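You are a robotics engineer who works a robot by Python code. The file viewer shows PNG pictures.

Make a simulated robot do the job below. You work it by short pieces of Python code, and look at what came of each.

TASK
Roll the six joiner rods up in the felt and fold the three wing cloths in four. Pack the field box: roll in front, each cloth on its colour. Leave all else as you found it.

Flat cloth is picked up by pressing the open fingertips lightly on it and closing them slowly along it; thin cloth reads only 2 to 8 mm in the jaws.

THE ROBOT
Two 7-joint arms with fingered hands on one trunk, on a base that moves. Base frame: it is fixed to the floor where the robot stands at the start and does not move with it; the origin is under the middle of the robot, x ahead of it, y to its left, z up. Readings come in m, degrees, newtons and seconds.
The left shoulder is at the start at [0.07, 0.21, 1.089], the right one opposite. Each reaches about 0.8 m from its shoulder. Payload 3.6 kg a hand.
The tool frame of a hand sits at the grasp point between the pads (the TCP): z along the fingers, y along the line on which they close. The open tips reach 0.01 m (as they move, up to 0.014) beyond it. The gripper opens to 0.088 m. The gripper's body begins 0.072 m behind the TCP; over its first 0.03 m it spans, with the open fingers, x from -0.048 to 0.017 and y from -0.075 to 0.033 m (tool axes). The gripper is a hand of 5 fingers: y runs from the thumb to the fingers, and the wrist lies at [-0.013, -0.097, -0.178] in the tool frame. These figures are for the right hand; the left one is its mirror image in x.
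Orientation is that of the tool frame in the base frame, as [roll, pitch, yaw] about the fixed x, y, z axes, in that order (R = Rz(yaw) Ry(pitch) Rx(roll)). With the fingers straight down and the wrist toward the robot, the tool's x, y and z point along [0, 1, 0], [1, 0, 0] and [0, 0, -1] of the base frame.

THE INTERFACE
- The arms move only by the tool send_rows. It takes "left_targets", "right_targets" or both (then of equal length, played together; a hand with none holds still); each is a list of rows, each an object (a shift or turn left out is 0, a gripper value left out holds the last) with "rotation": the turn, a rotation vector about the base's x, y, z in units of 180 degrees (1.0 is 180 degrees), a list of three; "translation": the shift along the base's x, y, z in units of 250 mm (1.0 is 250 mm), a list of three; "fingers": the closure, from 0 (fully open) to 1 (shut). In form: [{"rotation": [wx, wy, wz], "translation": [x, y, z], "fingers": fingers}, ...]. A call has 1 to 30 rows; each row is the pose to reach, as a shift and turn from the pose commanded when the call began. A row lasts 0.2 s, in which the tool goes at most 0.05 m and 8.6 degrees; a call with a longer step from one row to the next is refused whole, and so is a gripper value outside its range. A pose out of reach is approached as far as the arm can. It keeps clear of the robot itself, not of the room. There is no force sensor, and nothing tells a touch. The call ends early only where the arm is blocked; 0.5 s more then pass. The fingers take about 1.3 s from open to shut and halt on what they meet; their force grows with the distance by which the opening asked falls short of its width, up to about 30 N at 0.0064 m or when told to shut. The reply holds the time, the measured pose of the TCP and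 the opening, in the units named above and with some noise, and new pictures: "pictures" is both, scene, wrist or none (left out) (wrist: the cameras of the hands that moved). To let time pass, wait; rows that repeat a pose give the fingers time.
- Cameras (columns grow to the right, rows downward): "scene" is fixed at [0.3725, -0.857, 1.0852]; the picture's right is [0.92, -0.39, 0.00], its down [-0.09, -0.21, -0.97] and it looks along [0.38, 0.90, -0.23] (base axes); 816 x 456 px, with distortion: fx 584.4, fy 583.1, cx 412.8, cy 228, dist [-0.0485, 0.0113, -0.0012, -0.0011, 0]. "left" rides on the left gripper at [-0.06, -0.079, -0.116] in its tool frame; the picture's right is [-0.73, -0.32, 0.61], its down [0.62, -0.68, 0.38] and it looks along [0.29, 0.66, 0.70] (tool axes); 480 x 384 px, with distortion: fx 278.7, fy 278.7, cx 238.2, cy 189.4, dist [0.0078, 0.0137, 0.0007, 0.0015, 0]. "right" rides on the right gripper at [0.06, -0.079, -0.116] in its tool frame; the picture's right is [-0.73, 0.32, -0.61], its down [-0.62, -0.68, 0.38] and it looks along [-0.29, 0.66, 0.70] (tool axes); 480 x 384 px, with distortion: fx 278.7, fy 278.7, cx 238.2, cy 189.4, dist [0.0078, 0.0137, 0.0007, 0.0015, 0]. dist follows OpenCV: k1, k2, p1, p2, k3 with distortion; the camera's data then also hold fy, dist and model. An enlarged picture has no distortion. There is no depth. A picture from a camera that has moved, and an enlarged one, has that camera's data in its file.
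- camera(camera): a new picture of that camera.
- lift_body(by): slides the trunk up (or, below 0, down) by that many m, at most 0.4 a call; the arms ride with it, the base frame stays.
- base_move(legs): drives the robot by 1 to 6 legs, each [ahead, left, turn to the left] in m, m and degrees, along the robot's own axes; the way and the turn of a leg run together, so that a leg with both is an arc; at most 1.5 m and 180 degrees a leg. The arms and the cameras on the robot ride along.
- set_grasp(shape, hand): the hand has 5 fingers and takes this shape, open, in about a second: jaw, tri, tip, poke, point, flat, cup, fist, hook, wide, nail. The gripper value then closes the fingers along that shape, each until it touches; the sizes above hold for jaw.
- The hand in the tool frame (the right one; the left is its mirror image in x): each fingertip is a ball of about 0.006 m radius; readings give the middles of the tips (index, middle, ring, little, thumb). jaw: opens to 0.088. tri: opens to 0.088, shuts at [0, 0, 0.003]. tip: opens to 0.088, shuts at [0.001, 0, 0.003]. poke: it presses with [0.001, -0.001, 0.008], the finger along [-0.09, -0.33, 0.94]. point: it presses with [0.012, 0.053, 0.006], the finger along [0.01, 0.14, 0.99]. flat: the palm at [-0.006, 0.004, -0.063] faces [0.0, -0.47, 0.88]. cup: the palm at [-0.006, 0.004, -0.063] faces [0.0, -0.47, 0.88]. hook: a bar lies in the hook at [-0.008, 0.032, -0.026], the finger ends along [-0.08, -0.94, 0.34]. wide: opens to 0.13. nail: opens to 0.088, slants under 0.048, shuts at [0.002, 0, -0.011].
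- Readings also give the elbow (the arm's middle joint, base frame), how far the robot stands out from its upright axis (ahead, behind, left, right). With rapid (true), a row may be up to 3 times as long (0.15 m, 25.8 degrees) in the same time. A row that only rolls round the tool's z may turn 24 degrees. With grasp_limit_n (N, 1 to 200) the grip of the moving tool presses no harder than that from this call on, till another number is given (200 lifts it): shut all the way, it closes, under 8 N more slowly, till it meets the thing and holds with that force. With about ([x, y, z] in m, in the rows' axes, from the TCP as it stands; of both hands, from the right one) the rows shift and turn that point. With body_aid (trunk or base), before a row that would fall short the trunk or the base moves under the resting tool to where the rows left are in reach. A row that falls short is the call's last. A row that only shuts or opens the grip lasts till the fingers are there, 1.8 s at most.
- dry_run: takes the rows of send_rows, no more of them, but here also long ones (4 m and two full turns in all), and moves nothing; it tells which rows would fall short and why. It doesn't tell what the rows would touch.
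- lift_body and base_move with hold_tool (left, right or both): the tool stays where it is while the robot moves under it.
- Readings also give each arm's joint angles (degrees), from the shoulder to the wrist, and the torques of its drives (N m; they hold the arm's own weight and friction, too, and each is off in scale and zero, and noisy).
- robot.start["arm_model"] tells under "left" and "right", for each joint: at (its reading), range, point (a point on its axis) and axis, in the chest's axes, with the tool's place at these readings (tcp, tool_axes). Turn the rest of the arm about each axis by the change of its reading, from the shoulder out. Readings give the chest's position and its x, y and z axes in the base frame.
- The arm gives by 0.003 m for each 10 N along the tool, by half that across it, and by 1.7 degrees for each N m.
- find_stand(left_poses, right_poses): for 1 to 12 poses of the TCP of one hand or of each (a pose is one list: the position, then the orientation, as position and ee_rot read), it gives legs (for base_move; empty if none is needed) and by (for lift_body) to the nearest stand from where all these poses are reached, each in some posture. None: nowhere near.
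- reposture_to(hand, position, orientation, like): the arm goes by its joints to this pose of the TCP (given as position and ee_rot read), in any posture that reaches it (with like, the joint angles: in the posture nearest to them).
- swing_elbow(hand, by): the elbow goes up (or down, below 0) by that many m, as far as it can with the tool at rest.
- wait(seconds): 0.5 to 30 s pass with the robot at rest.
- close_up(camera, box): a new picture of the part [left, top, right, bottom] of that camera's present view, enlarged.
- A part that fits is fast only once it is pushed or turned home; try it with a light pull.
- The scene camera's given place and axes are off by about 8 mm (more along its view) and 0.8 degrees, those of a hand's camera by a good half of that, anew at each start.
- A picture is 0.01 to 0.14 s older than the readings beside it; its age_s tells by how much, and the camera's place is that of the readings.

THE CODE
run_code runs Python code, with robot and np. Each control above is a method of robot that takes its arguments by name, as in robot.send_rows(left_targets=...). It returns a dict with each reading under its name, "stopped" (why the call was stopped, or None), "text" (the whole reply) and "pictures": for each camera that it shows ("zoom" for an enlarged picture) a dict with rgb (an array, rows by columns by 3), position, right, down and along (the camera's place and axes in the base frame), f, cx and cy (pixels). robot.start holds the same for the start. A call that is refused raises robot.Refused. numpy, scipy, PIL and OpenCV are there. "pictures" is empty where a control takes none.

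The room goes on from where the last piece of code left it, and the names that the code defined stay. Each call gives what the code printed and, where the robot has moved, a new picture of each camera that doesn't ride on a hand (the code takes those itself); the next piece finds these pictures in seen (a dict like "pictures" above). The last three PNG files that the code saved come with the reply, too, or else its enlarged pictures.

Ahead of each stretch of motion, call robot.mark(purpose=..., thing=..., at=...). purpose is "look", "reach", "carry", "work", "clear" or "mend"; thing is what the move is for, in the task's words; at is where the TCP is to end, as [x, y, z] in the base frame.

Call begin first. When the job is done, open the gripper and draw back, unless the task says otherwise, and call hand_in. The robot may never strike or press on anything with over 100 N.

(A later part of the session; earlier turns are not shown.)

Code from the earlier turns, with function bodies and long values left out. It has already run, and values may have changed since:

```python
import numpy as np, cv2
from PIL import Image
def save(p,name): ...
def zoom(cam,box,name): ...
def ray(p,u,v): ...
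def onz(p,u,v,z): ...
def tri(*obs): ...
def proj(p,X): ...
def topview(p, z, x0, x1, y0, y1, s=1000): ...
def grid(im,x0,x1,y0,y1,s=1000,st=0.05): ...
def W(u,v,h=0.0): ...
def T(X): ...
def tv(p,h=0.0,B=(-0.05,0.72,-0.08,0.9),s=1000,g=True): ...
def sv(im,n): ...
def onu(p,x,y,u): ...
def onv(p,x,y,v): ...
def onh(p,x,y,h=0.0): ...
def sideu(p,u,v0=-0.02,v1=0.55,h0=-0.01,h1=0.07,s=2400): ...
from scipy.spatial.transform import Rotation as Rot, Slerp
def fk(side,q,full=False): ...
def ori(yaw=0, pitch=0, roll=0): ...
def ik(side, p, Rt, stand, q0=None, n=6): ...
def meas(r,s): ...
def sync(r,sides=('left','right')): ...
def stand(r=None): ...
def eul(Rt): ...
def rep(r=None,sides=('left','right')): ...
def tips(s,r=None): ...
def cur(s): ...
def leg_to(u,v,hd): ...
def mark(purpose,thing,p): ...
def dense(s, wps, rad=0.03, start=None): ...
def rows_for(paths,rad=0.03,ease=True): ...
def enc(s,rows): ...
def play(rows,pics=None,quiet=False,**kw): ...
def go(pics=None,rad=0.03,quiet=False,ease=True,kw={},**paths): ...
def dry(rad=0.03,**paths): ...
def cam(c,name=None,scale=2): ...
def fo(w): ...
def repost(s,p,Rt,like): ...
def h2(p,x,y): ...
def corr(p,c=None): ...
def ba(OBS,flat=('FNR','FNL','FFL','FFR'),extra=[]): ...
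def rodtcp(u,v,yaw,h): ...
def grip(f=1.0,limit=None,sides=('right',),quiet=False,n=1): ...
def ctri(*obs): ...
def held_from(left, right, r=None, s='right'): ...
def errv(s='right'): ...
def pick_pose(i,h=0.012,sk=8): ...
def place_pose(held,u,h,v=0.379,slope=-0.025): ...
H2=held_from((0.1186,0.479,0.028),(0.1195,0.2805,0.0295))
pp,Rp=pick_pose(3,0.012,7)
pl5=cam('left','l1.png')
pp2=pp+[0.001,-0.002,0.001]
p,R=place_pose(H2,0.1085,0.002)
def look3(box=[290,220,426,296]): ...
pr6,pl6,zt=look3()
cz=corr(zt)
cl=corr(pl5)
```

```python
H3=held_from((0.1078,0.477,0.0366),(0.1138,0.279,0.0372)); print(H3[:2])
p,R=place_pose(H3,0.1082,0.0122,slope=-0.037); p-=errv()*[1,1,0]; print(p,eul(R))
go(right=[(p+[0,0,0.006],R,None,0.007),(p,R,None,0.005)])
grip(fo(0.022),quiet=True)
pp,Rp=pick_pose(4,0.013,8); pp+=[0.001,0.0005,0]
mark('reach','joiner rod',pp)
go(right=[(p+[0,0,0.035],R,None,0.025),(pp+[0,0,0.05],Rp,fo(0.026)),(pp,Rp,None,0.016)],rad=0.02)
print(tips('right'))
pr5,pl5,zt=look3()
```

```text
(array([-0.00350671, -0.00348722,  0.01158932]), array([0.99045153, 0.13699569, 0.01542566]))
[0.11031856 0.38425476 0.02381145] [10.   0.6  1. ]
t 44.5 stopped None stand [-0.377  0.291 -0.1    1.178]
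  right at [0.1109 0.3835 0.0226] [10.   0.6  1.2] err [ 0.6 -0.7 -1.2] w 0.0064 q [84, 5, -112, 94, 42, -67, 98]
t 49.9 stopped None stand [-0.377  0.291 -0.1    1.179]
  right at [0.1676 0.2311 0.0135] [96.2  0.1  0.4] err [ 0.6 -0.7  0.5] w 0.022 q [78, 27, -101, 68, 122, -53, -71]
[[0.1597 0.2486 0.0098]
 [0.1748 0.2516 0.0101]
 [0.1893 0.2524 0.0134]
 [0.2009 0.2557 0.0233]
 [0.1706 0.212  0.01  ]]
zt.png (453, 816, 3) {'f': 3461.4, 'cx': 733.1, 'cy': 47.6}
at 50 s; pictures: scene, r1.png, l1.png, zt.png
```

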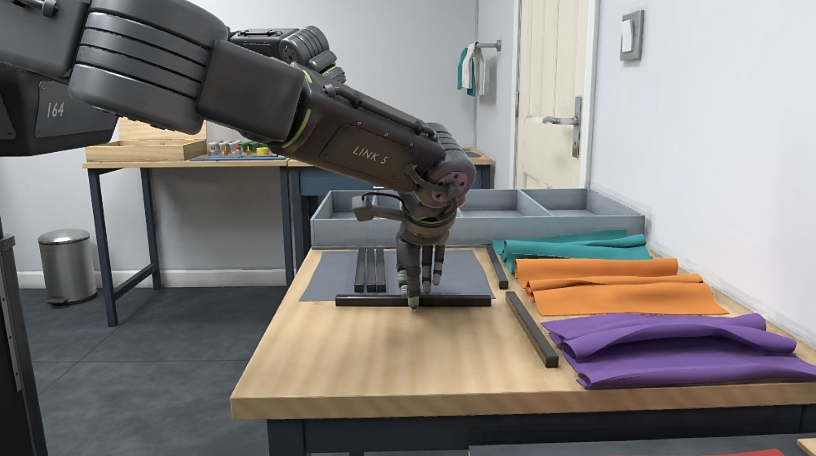

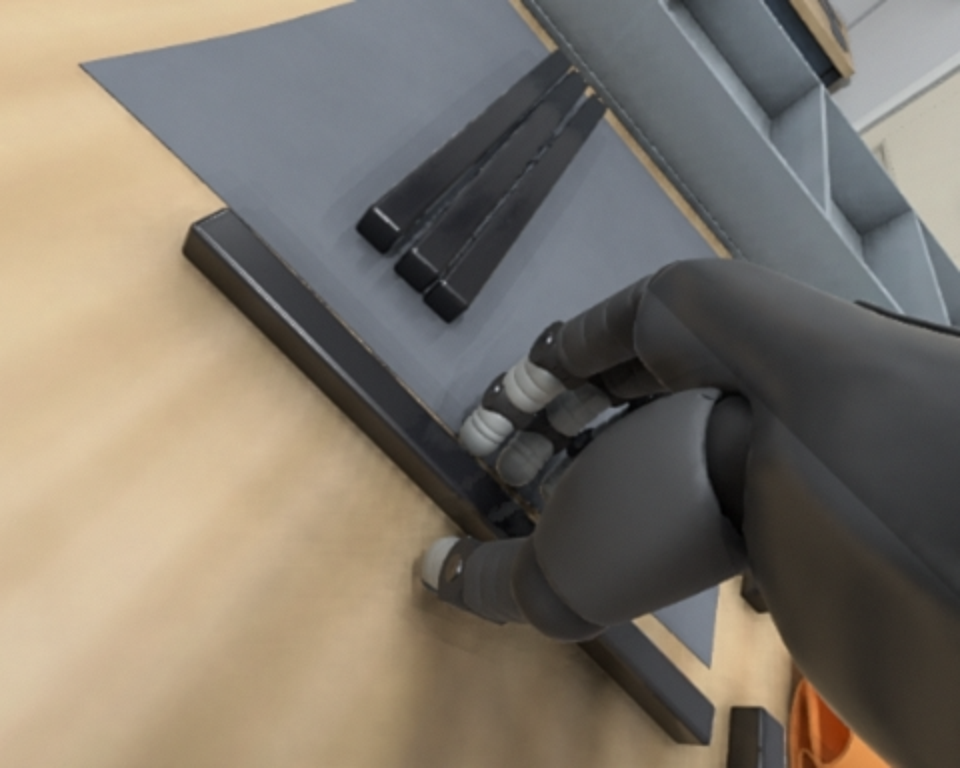

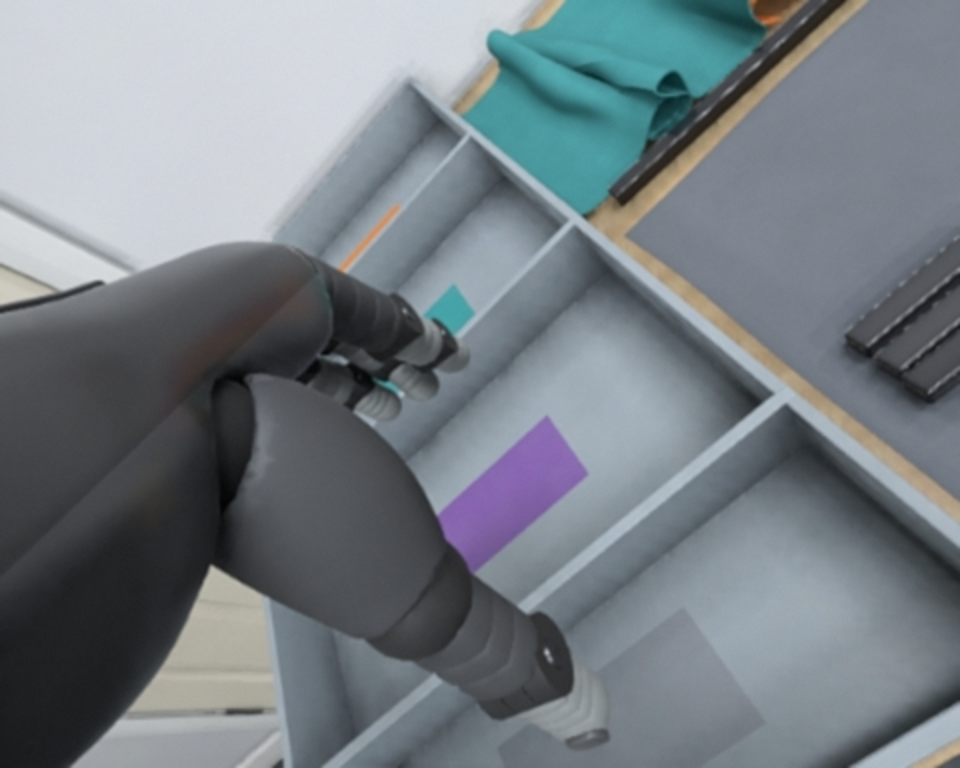

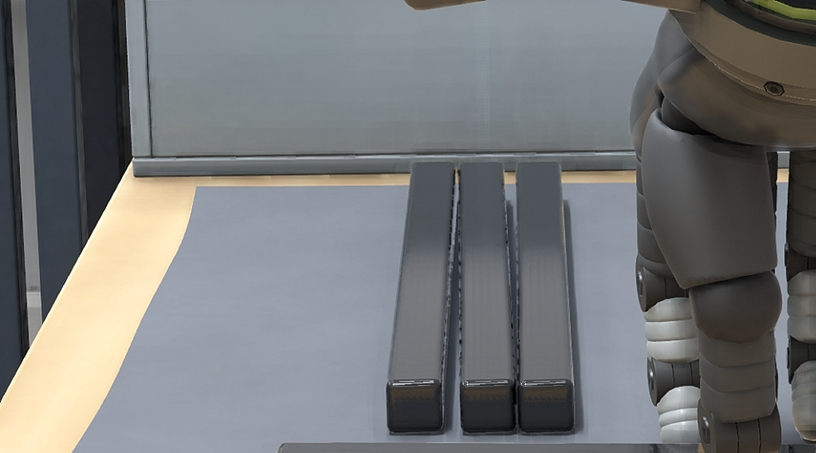

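```python
cz=corr(zt)
for a,b in((414,433),(487,482),(546,539)): print(onv(cz,a,381,0.280),onv(cz,b,163,0.4785))
go(right=[(pp-[0,0,0.0012],Rp,None,0.008)],quiet=True)
r=grip(1.0,9); print(tips('right'))
p,R=place_pose(H3,0.0942,0.0137,slope=-0.04)
mark('carry','joiner rod',p)
go(right=[(pp+[0,0,0.055],Rp,None,0.025),(p+[0,-0.015,0.05],R,None),(p+[0,0,0.011],R,None,0.02)])
pr6,pl6,zt=look3()
```

```text
[0.0973 0.28   0.0142] [0.0892 0.4785 0.0132]
[0.1139 0.28   0.014 ] [0.1031 0.4785 0.013 ]
[0.1274 0.28   0.0139] [0.1193 0.4785 0.0128]
t 52.0 stopped None stand [-0.377  0.291 -0.1    1.179]
  right at [0.1666 0.2314 0.0114] [96.2  0.1  0.4] err [-0.4 -0.4 -0.4] w 0.0057 q [77, 27, -101, 69, 122, -52, -71]
[[0.1603 0.2404 0.0076]
 [0.1752 0.2415 0.0078]
 [0.1884 0.2409 0.0101]
 [0.2013 0.2408 0.0205]
 [0.1673 0.2207 0.008 ]]
t 56.6 stopped None stand [-0.377  0.291 -0.1    1.177]
  right at [0.0971 0.3822 0.0361] [10.3  0.8  1.2] err [-0.1 -0.7 -0.2] w 0.0059 q [88, 5, -113, 98, 45, -68, 101]
zt.png (453, 816, 3) {'f': 3461.4, 'cx': 733.1, 'cy': 47.6}
at 57 s; pictures: scene, r1.png, l1.png, zt.png
```

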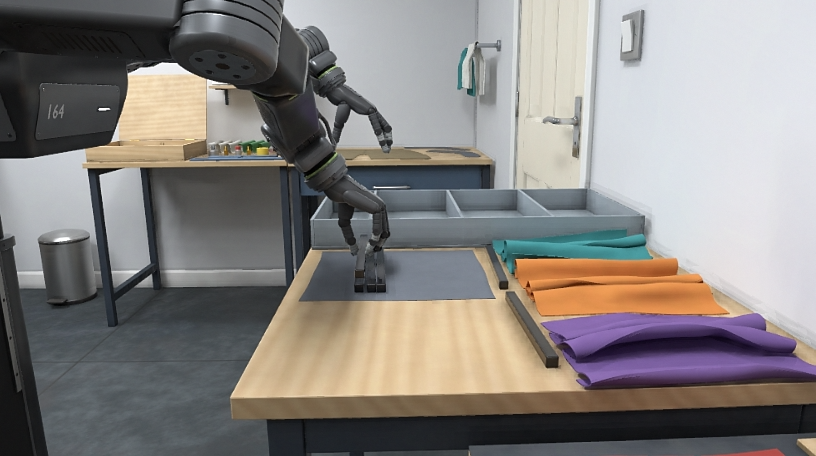

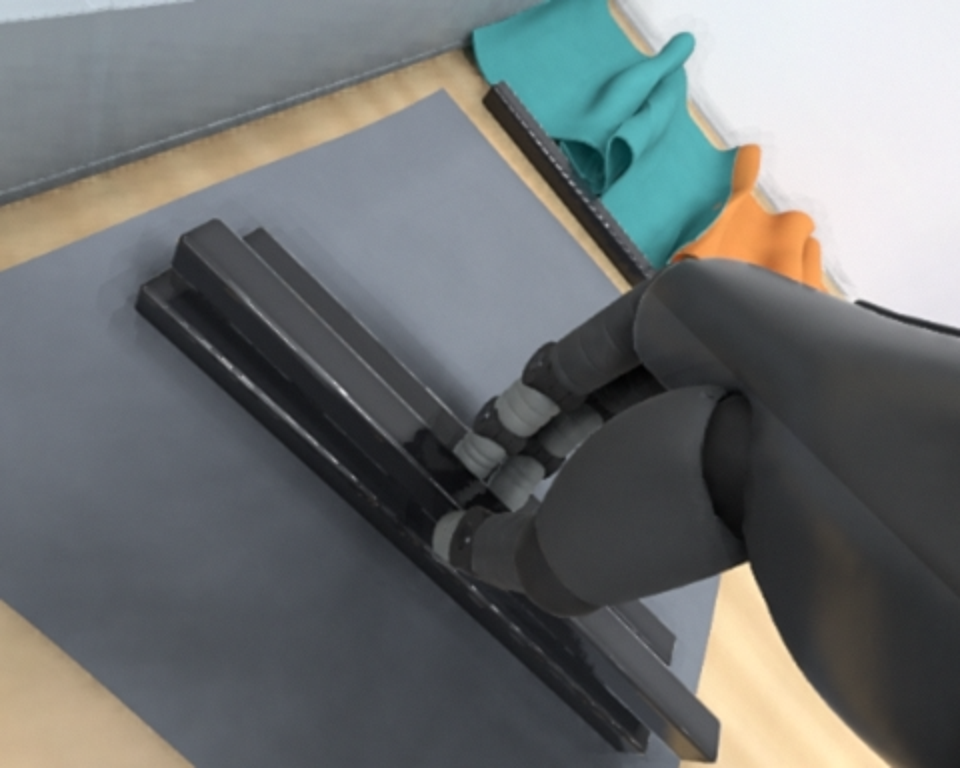

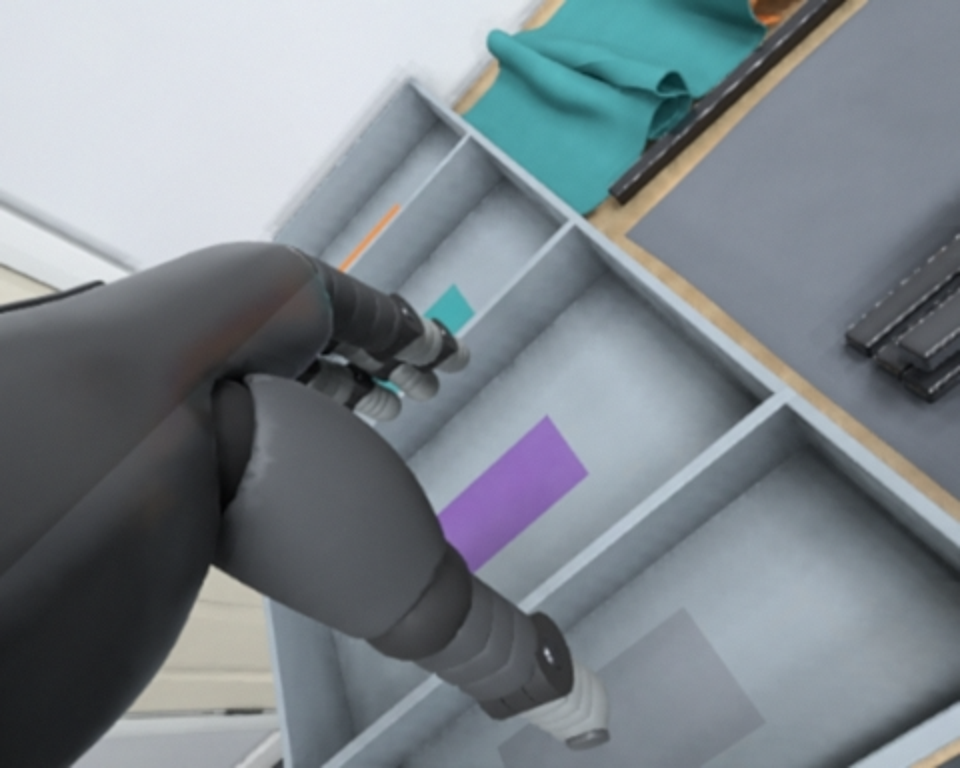

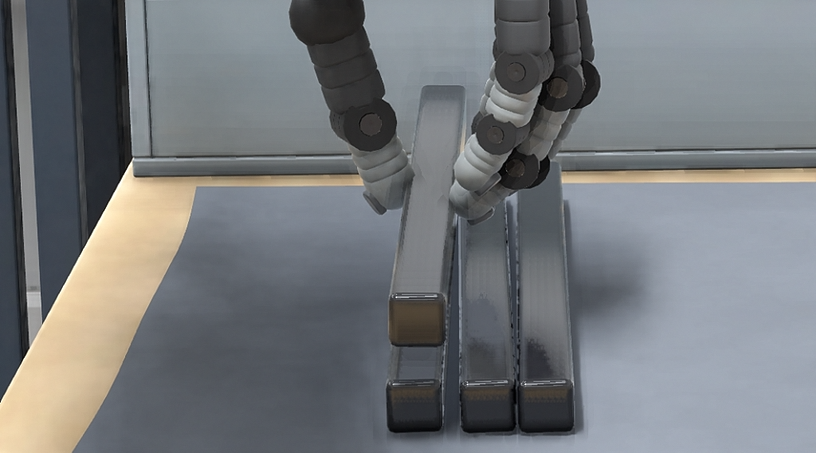

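```python
cz=corr(zt)
L=onv(cz,443,86,0.477);Rr=onv(cz,418,294,0.278); print(L,Rr)
L[2]+=0.001
H4=held_from(L,Rr); print(H4[:2])
p,R=place_pose(H4,0.0942,0.0142,slope=-0.037); p-=errv()*[1,1,0]; print(p,eul(R))
go(right=[(p+[0,0,0.004],R,None,0.006),(p,R,None,0.004)])
grip(fo(0.024),quiet=True)
pp,Rp=pick_pose(5,0.012,7); pp+=[-0.002,0,0]
mark('reach','joiner rod',pp)
go(right=[(p+[0,0,0.035],R,None,0.02),(pp+[-0.01,0,0.055],Rp,fo(0.025)),(pp+[0,0,0.016],Rp,None,0.02)],rad=0.025)
print(tips('right'))
pr5,pl5,zt=look3([440,270,620,370])
zu=zoom('scene',[290,220,426,296],'zu.png')
```

```text
[0.0927 0.477  0.036 ] [0.0989 0.278  0.0355]
(array([-0.00463902, -0.00195508,  0.01178387]), array([0.9888887 , 0.14824203, 0.01111009]))
[0.09552316 0.38449458 0.02601461] [10.6  0.9  0.8]
t 57.8 stopped None stand [-0.377  0.291 -0.1    1.177]
  right at [0.0962 0.3826 0.025 ] [10.7  1.   1. ] err [ 0.7 -1.9 -1. ] w 0.0059 q [86, 5, -114, 97, 44, -67, 101]
t 62.1 stopped None stand [-0.377  0.291 -0.1    1.178]
  right at [0.2972 0.1504 0.0285] [8.3 0.2 0. ] err [ 0.8 -1.   0.5] w 0.0239 q [87, 25, -116, 66, 67, -36, 53]
[[0.3138 0.1581 0.0258]
 [0.3157 0.1441 0.025 ]
 [0.3198 0.1297 0.0284]
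 [0.3219 0.117  0.0386]
 [0.2783 0.1481 0.0264]]
zt.png (453, 816, 3) {'f': 2597.5, 'cx': -118.2, 'cy': -187.3}
zu.png (453, 816, 3) {'f': 3461.4, 'cx': 733.1, 'cy': 47.6}
at 62 s; pictures: scene, l1.png, zt.png, zu.png
```

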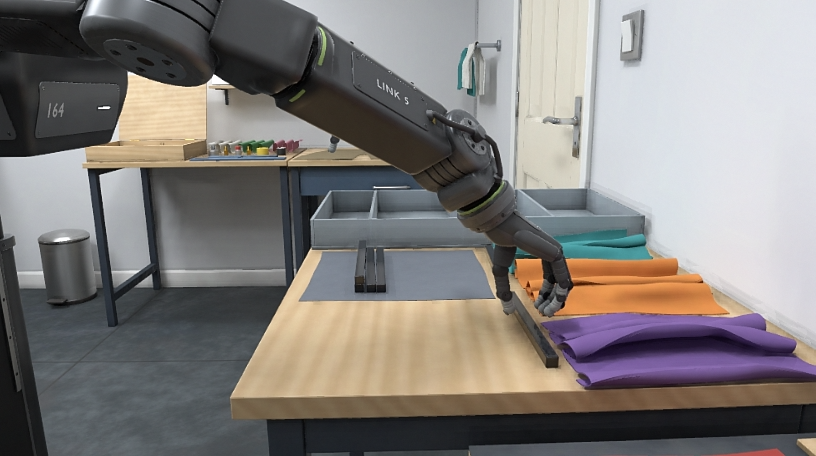

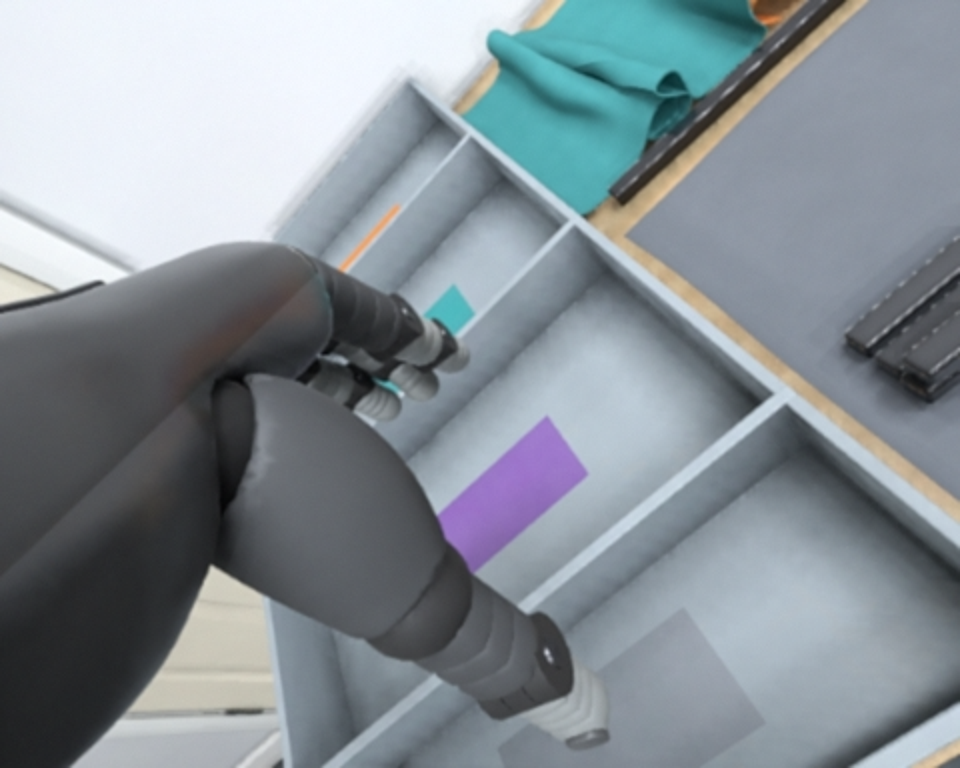

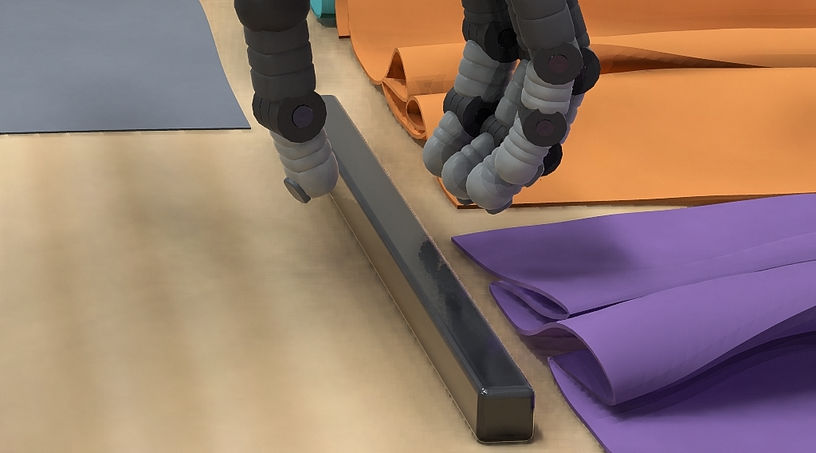

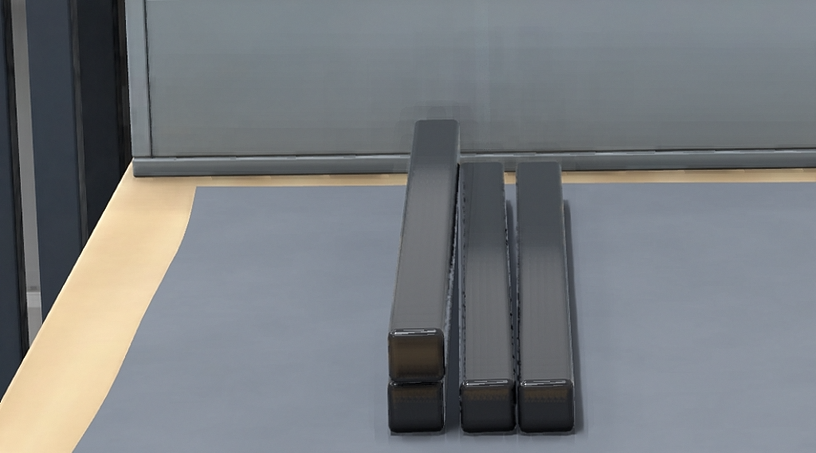

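```python
pp2=pp+[-0.003,0,0]
go(right=[(pp2+[0,0,0.007],Rp,None,0.009),(pp2,Rp,None,0.007)],quiet=True)
r=grip(1.0,9); print(tips('right'))
p,R=place_pose(H4,0.1228,0.0142,slope=-0.037)
mark('carry','joiner rod',p)
go(right=[(pp2+[-0.005,0,0.055],Rp,None,0.02),(p+[0.004,-0.012,0.05],R,None),(p+[0,0,0.016],R,None,0.02)])
pr6,pl6,zt=look3()
```

```text
t 64.9 stopped None stand [-0.377  0.291 -0.1    1.178]
  right at [0.2943 0.1497 0.0111] [8.3 0.1 0. ] err [ 0.9 -1.8 -0.9] w 0.0095 q [85, 24, -116, 66, 64, -35, 55]
[[0.3058 0.1558 0.0081]
 [0.3046 0.1422 0.0083]
 [0.3035 0.1283 0.0114]
 [0.306  0.1151 0.0209]
 [0.2835 0.1488 0.0093]]
t 67.8 stopped None stand [-0.377  0.291 -0.1    1.177]
  right at [0.1226 0.3833 0.042 ] [10.9  1.   1. ] err [-1.4 -0.5 -0. ] w 0.0092 q [89, 5, -113, 93, 48, -64, 96]
zt.png (453, 816, 3) {'f': 3461.4, 'cx': 733.1, 'cy': 47.6}
at 68 s; pictures: scene, r1.png, l1.png, zt.png
```

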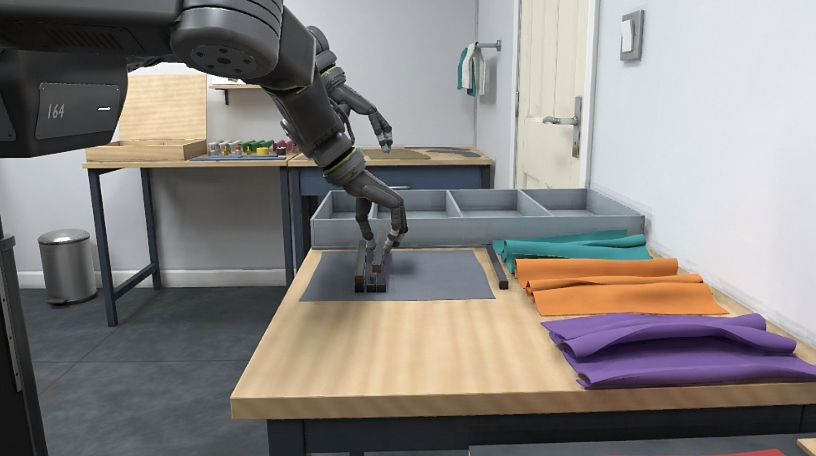

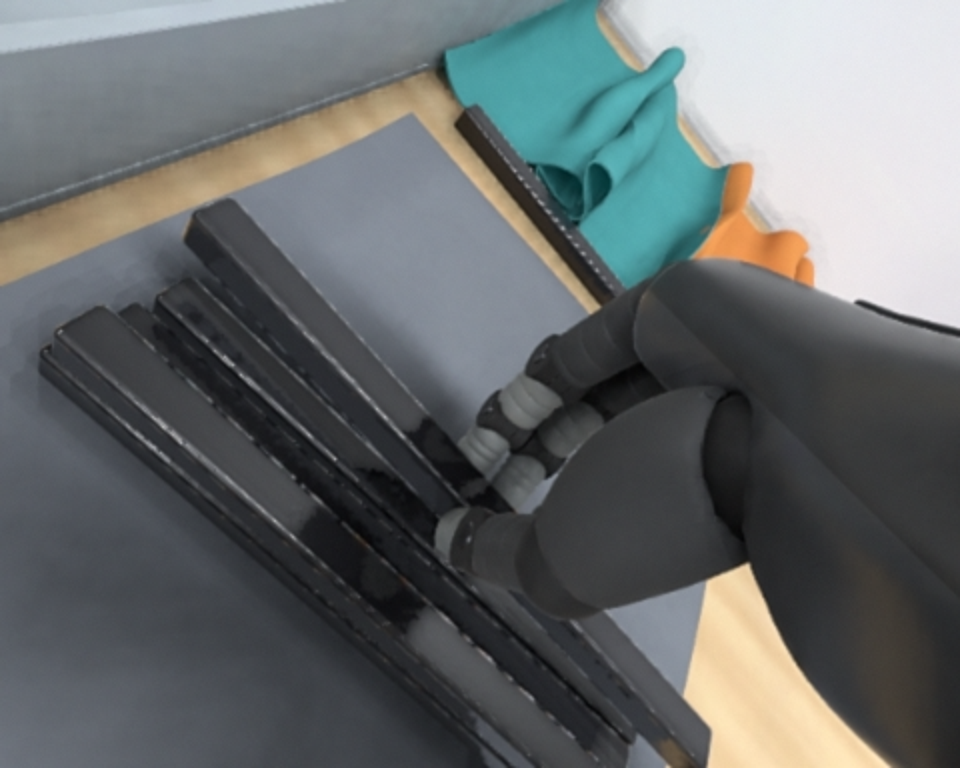

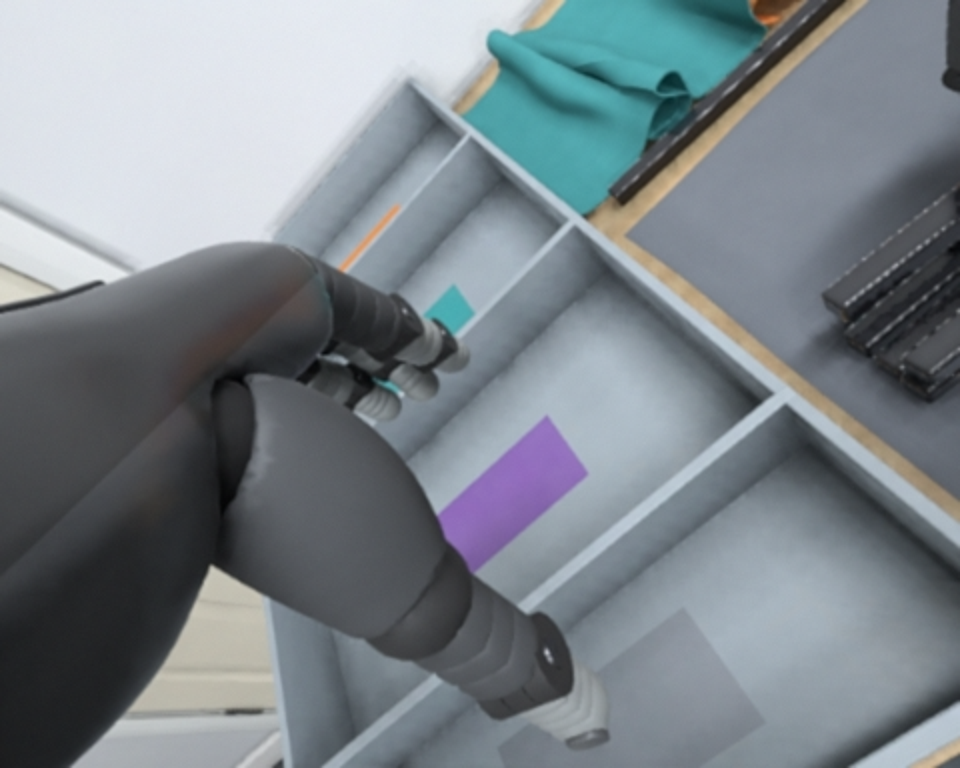

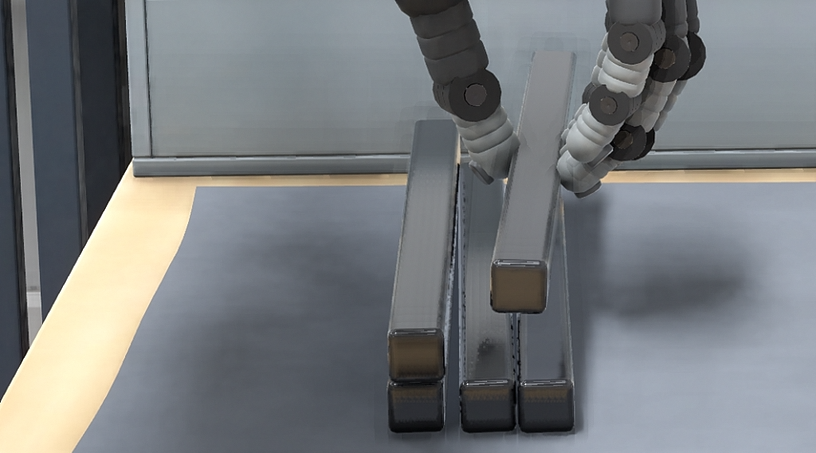

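```python
cz=corr(zt)
a=ctri(h2(pr6,196,212),h2(pl6,843,311));b=ctri(h2(pr6,230,198),h2(pl6,823,295)); vl=(a[0][1]+b[0][1])/2
L=onv(cz,555,52,vl);Rr=onv(cz,520,261,vl-0.199); print(a,b,L,Rr)
L[2]+=0.001
H5=held_from(L,Rr); print(H5[:2])
p,R=place_pose(H5,0.1230,0.0145,slope=-0.037); p-=errv()*[1,1,0]*0.5; print(p,eul(R))
go(right=[(p+[0,0,0.009],R,None,0.007),(p,R,None,0.005)])
go(right=[(p+[0.0015,0,0],R,fo(0.019))],quiet=True,ease=False)
robot.send_rows(right_targets=enc('right',[(cur('right')[0],R,fo(0.019))]*2))
pp,Rp=pick_pose(6,0.012,7); pp+=[-0.004,0,0]
mark('reach','joiner rod',pp)
go(right=[(p+[0.0015,0,0.018],R,None,0.01),(p+[0.005,0,0.045],R,fo(0.024),0.025),(pp+[-0.012,0,0.06],Rp,fo(0.024)),(pp+[0,0,0.02],Rp,None,0.02)],rad=0.025)
print(tips('right'))
pr5=cam('right','r1.png'); zt=zoom('scene',[430,210,566,286],'zt.png')
zu=zoom('scene',[290,220,426,296],'zu.png')
```

```text
(array([0.1186, 0.4789, 0.0437]), [0.0001, 0.0001]) (array([0.1289, 0.4784, 0.0445]), [0.0004, 0.0004]) [0.1244 0.4787 0.0452] [0.122  0.2796 0.0426]
(array([-4.35549108e-03, -2.92992769e-05,  9.52739938e-03]), array([ 0.97961438,  0.20083708, -0.00448639]))
[0.12289987 0.38355969 0.02402326] [13.7  1.2 -0. ]
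t 69.1 stopped None stand [-0.377  0.291 -0.1    1.178]
  right at [0.1233 0.3829 0.0255] [13.7  1.3  0.2] err [ 0.4 -0.7  1.5] w 0.0092 q [88, 4, -115, 91, 46, -61, 94]
t 73.5 stopped None stand [-0.377  0.291 -0.1    1.178]
  right at [0.2973 0.3913 0.0397] [4.5 0.3 0.1] err [ 0.9 -2.2  7.7] w 0.0229 q [76, -23, -101, 12, 67, -46, 44]
[[0.3147 0.3977 0.0366]
 [0.3161 0.3837 0.0371]
 [0.3179 0.3702 0.0387]
 [0.3199 0.3578 0.0495]
 [0.2798 0.3899 0.0373]]
zt.png (453, 816, 3) {'f': 3457.6, 'cx': -98.4, 'cy': 106.6}
zu.png (453, 816, 3) {'f': 3461.4, 'cx': 733.1, 'cy': 47.6}
at 73 s; pictures: scene, r1.png, zt.png, zu.png
```

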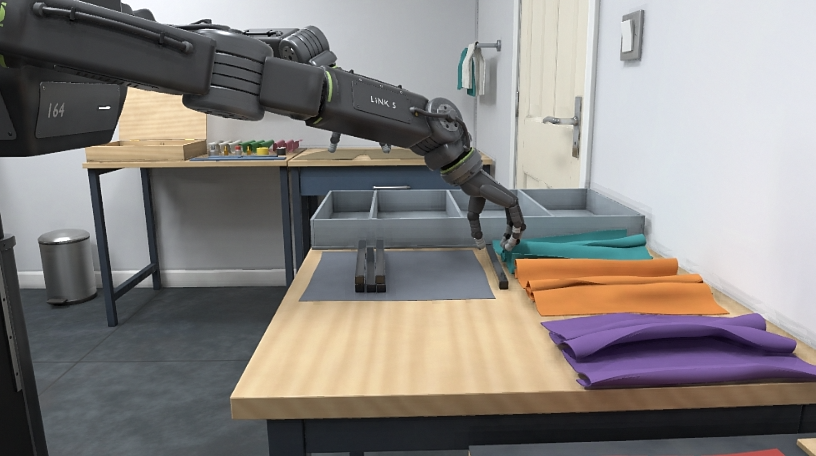

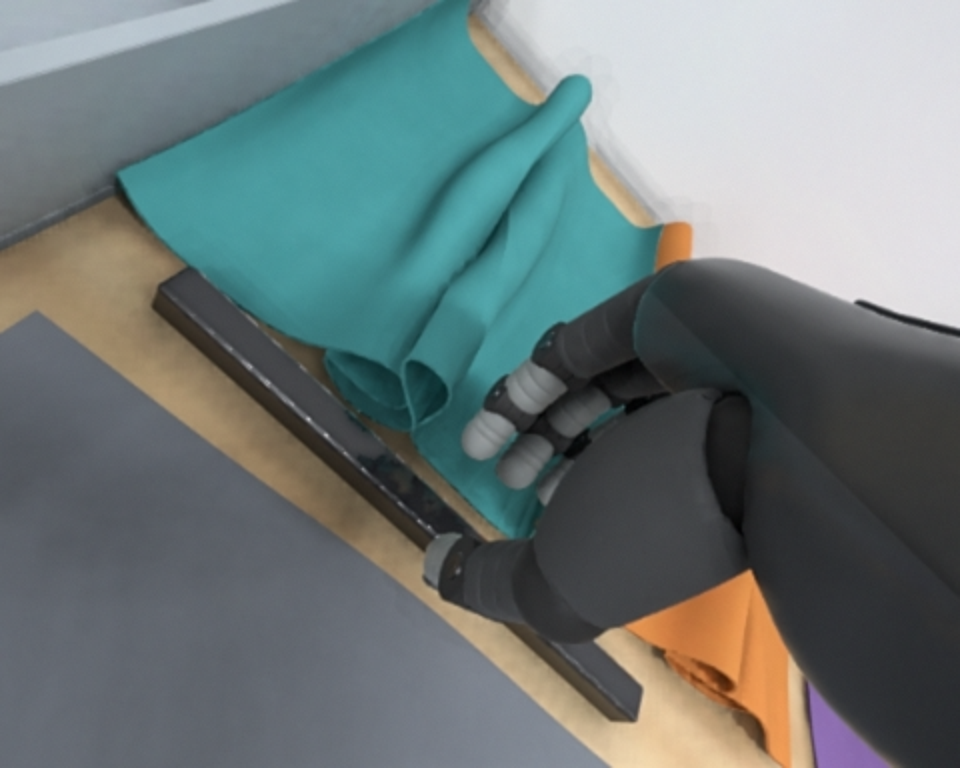

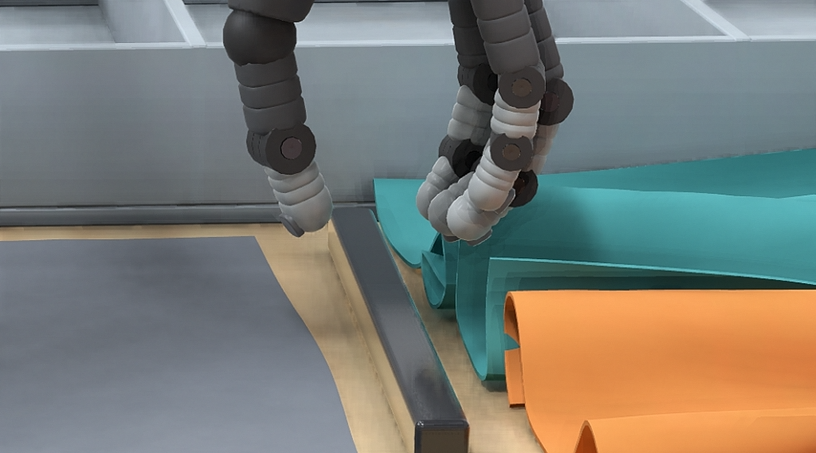

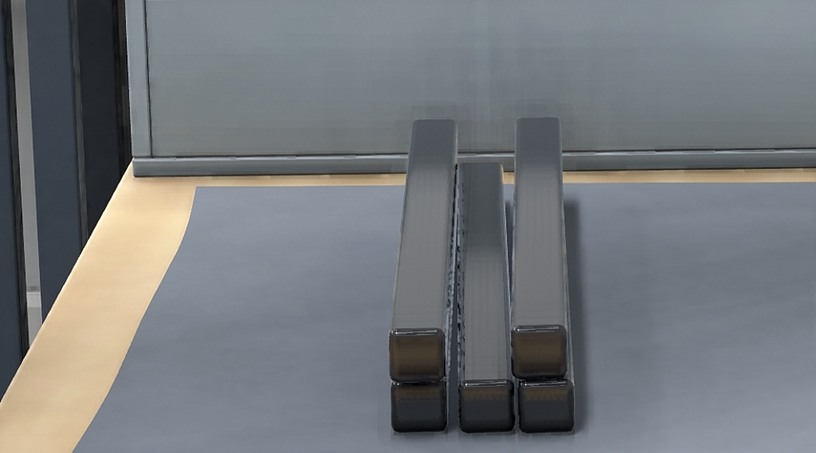

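```python
mark('reach','joiner rod',pp)
r=robot.base_move(legs=[leg_to(-0.375,0.378,0)],hold_tool='both'); sync(r); rep(r); print(tips('right'))
pp2=pp+[-0.0025,0,0]
go(right=[(pp2+[0,0,0.012],Rp,None,0.012),(pp2,Rp,None,0.007)])
print(tips('right'))
pr5=cam('right','r1.png'); zt=zoom('scene',[430,210,566,286],'zt.png')
```

```text
t 76.0 stopped None stand [-0.378  0.378  0.     1.179]
  left at [0.0801 0.6007 0.1688] [-4.9  0.  -0.3] err [0. 0. 0.] w 0.0878 q [108, 69, -113, 133, 56, -64, 68]
  right at [0.2957 0.3892 0.0413] [4.7 0.  0.2] err [0. 0. 0.] w 0.0229 q [85, 3, -111, 54, 63, -47, 65]
[[0.3131 0.3956 0.0383]
 [0.3145 0.3816 0.0388]
 [0.3163 0.3681 0.0403]
 [0.3183 0.3557 0.0512]
 [0.2782 0.3877 0.0388]]
t 77.5 stopped None stand [-0.378  0.378  0.     1.179]
  right at [0.2941 0.3949 0.0111] [4.7 0.1 0.1] err [ 0.1  1.4 -0.9] w 0.0229 q [81, 1, -111, 49, 61, -45, 65]
[[0.3114 0.4013 0.0081]
 [0.3129 0.3873 0.0086]
 [0.3147 0.3738 0.0101]
 [0.3167 0.3614 0.021 ]
 [0.2765 0.3934 0.0086]]
zt.png (453, 816, 3) {'f': 3457.6, 'cx': -98.4, 'cy': 106.6}
at 78 s; pictures: scene, r1.png, zt.png
```

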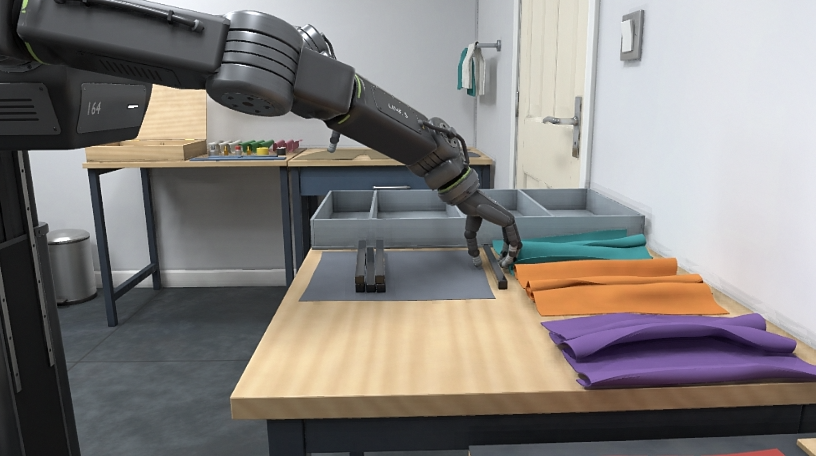

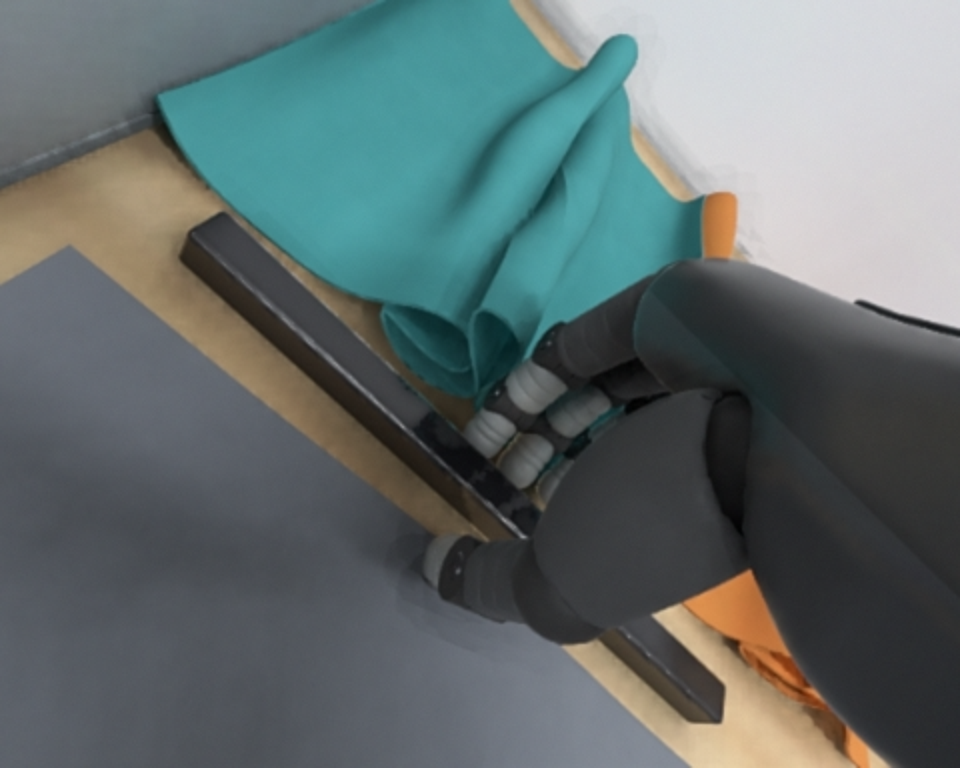

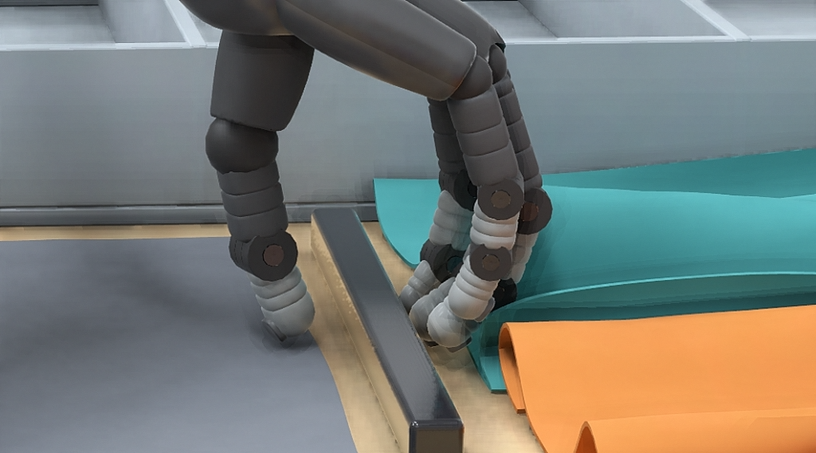

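```python
go(right=[(pp2+[0.001,0,0.0015],Rp,fo(0.016),0.007)],quiet=True)
r=grip(1.0,9); print(tips('right'))
p,R=place_pose(H4,0.1085,0.0255,slope=-0.037)
mark('carry','joiner rod',p)
go(right=[(pp2+[-0.008,0,0.06],Rp,None,0.02),(p+[0.01,0,0.045],R,None),(p+[0,0,0.013],R,None,0.02)])
pr6,pl6,zt=look3([290,215,426,291])
```

```text
t 80.3 stopped None stand [-0.378  0.378  0.     1.179]
  right at [0.2942 0.3933 0.014 ] [4.7 0.1 0.1] err [-0.8 -0.2  0.5] w 0.0081 q [81, 1, -111, 49, 61, -45, 64]
[[0.3025 0.3984 0.0095]
 [0.3031 0.3848 0.011 ]
 [0.3034 0.3705 0.0137]
 [0.3024 0.3576 0.0236]
 [0.2814 0.3922 0.0104]]
t 83.6 stopped None stand [-0.378  0.378  0.     1.179]
  right at [0.1084 0.3858 0.0485] [10.6  1.2  0.7] err [-1.4  2.  -1.8] w 0.007 q [90, 20, -115, 109, 42, -65, 97]
zt.png (453, 816, 3) {'f': 3465.2, 'cx': 733.4, 'cy': 77.0}
at 84 s; pictures: scene, r1.png, l1.png, zt.png
```

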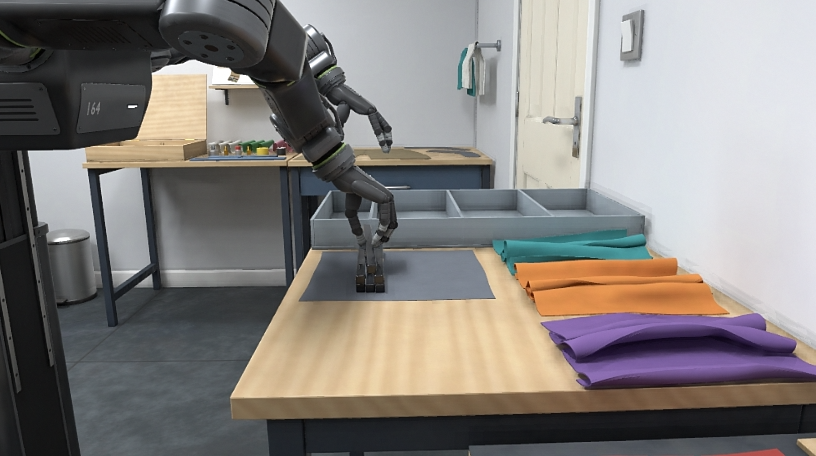

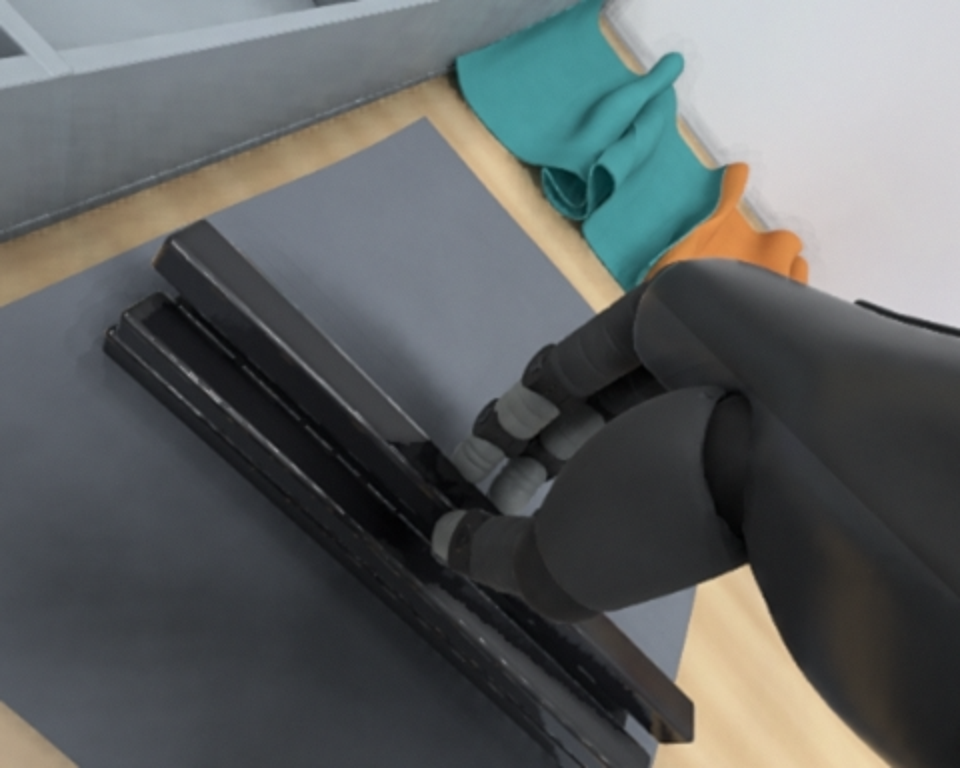

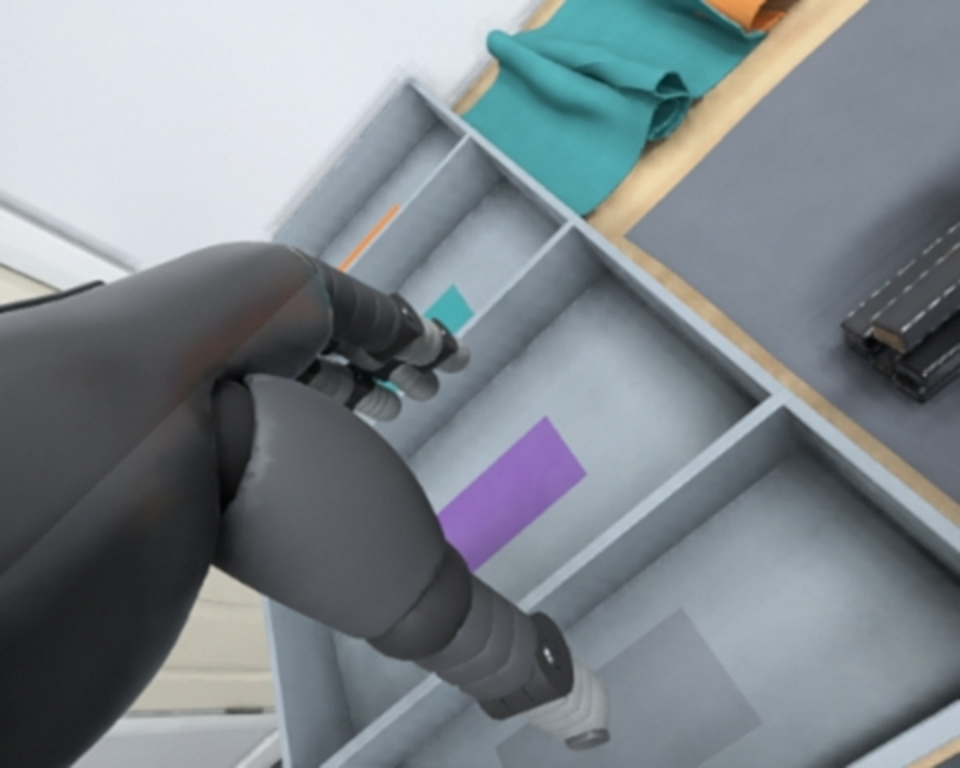

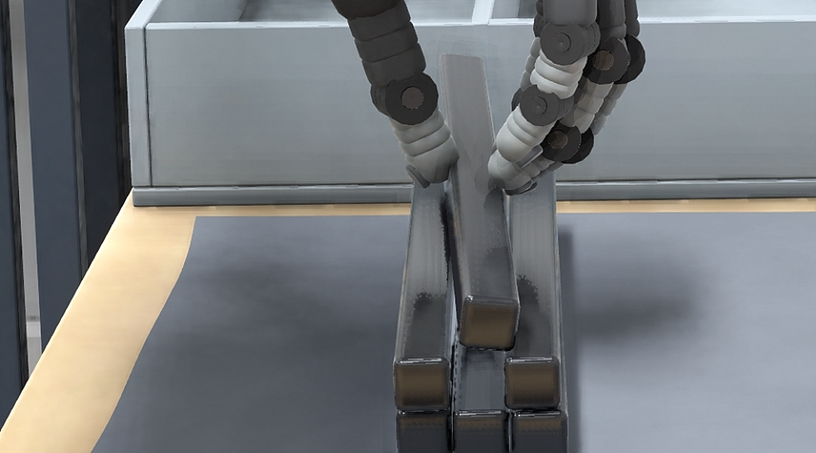

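```python
cz=corr(zt)
a=ctri(h2(pr6,167,238),h2(pl6,897,337));b=ctri(h2(pr6,205,221),h2(pl6,873,323)); vl=(a[0][1]+b[0][1])/2
L=onv(cz,461,56,vl);Rr=onv(cz,491,299,vl-0.199); print(a,b,L,Rr)
print('t1 R',onv(cz,421,360,0.279),'t3 R',onv(cz,532,359,0.279))
cl=corr(pl6); print('t3 L far corner',onh(cl,841/2,325/2,0.0255),'t1 L near corner',onh(cl,921/2,379/2,0.0255), onh(corr(pr6),126/2,313/2,0.0255))
zl2=zoom('left',[390,120,480,210],'zl2.png'); Image.open('zl2.png').resize((960,768),Image.BICUBIC).save('zl2.png')
```

```text
(array([0.0928, 0.4796, 0.0526]), [0.0001, 0.0001]) (array([0.103 , 0.4797, 0.0523]), [0.0002, 0.0002]) [0.098  0.4796 0.0525] [0.1153 0.2807 0.0404]
t1 R [0.0993 0.279  0.0266] t3 R [0.1245 0.279  0.0266]
t3 L far corner [0.1225 0.4794 0.0255] t1 L near corner [0.0851 0.4796 0.0255] [0.0862 0.4788 0.0255]
zl2.png (384, 480, 3) {'f': 1194.8, 'cx': -560.7, 'cy': 296.1}
at 84 s; pictures: zl2.png
```

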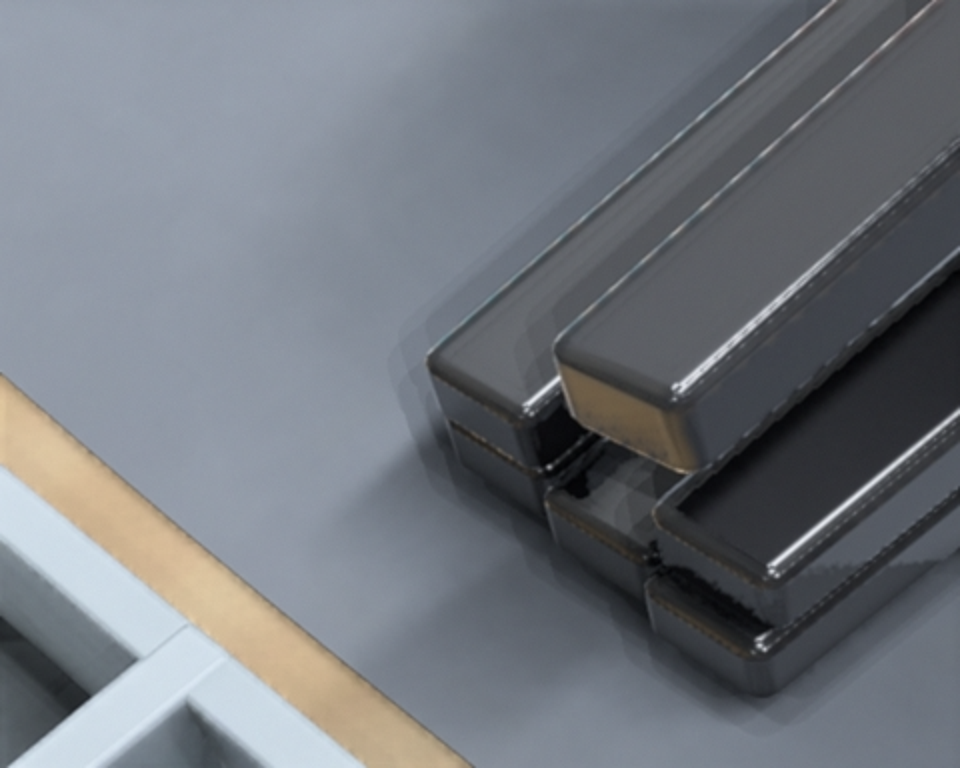

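```python
H6=held_from(L,Rr); print(H6[:2])
H6=(H6[0],H6[1],Rot.from_euler('y',-3.5,degrees=True).as_matrix()@H6[2])
p,R=place_pose(H6,0.108,0.0295,slope=-0.039); p-=errv(); print(p,eul(R))
go(right=[(p+[0,0,0.003],R,None,0.005),(p,R,None,0.003)])
zt=zoom('scene',[290,215,426,291],'zt.png'); zt['cam']='scene'
zl2=zoom('left',[390,120,480,210],'zl2.png'); Image.open('zl2.png').resize((960,768),Image.BICUBIC).save('zl2.png')
```

```text
(array([-0.00540293, -0.00246598,  0.01403976]), array([ 0.99402013,  0.09687312, -0.05039425]))
[0.11057334 0.38332882 0.04511614] [ 7.8 -1.9 -3.1]
t 84.5 stopped None stand [-0.378  0.378  0.     1.184]
  right at [0.1079 0.3852 0.0453] [ 7.8 -2.1 -2.9] err [-2.7  1.9  0.2] w 0.0074 q [89, 17, -116, 109, 38, -71, 102]
zt.png (453, 816, 3) {'f': 3465.2, 'cx': 733.4, 'cy': 77.0}
zl2.png (384, 480, 3) {'f': 1194.8, 'cx': -560.7, 'cy': 296.1}
at 85 s; pictures: scene, zt.png, zl2.png
```

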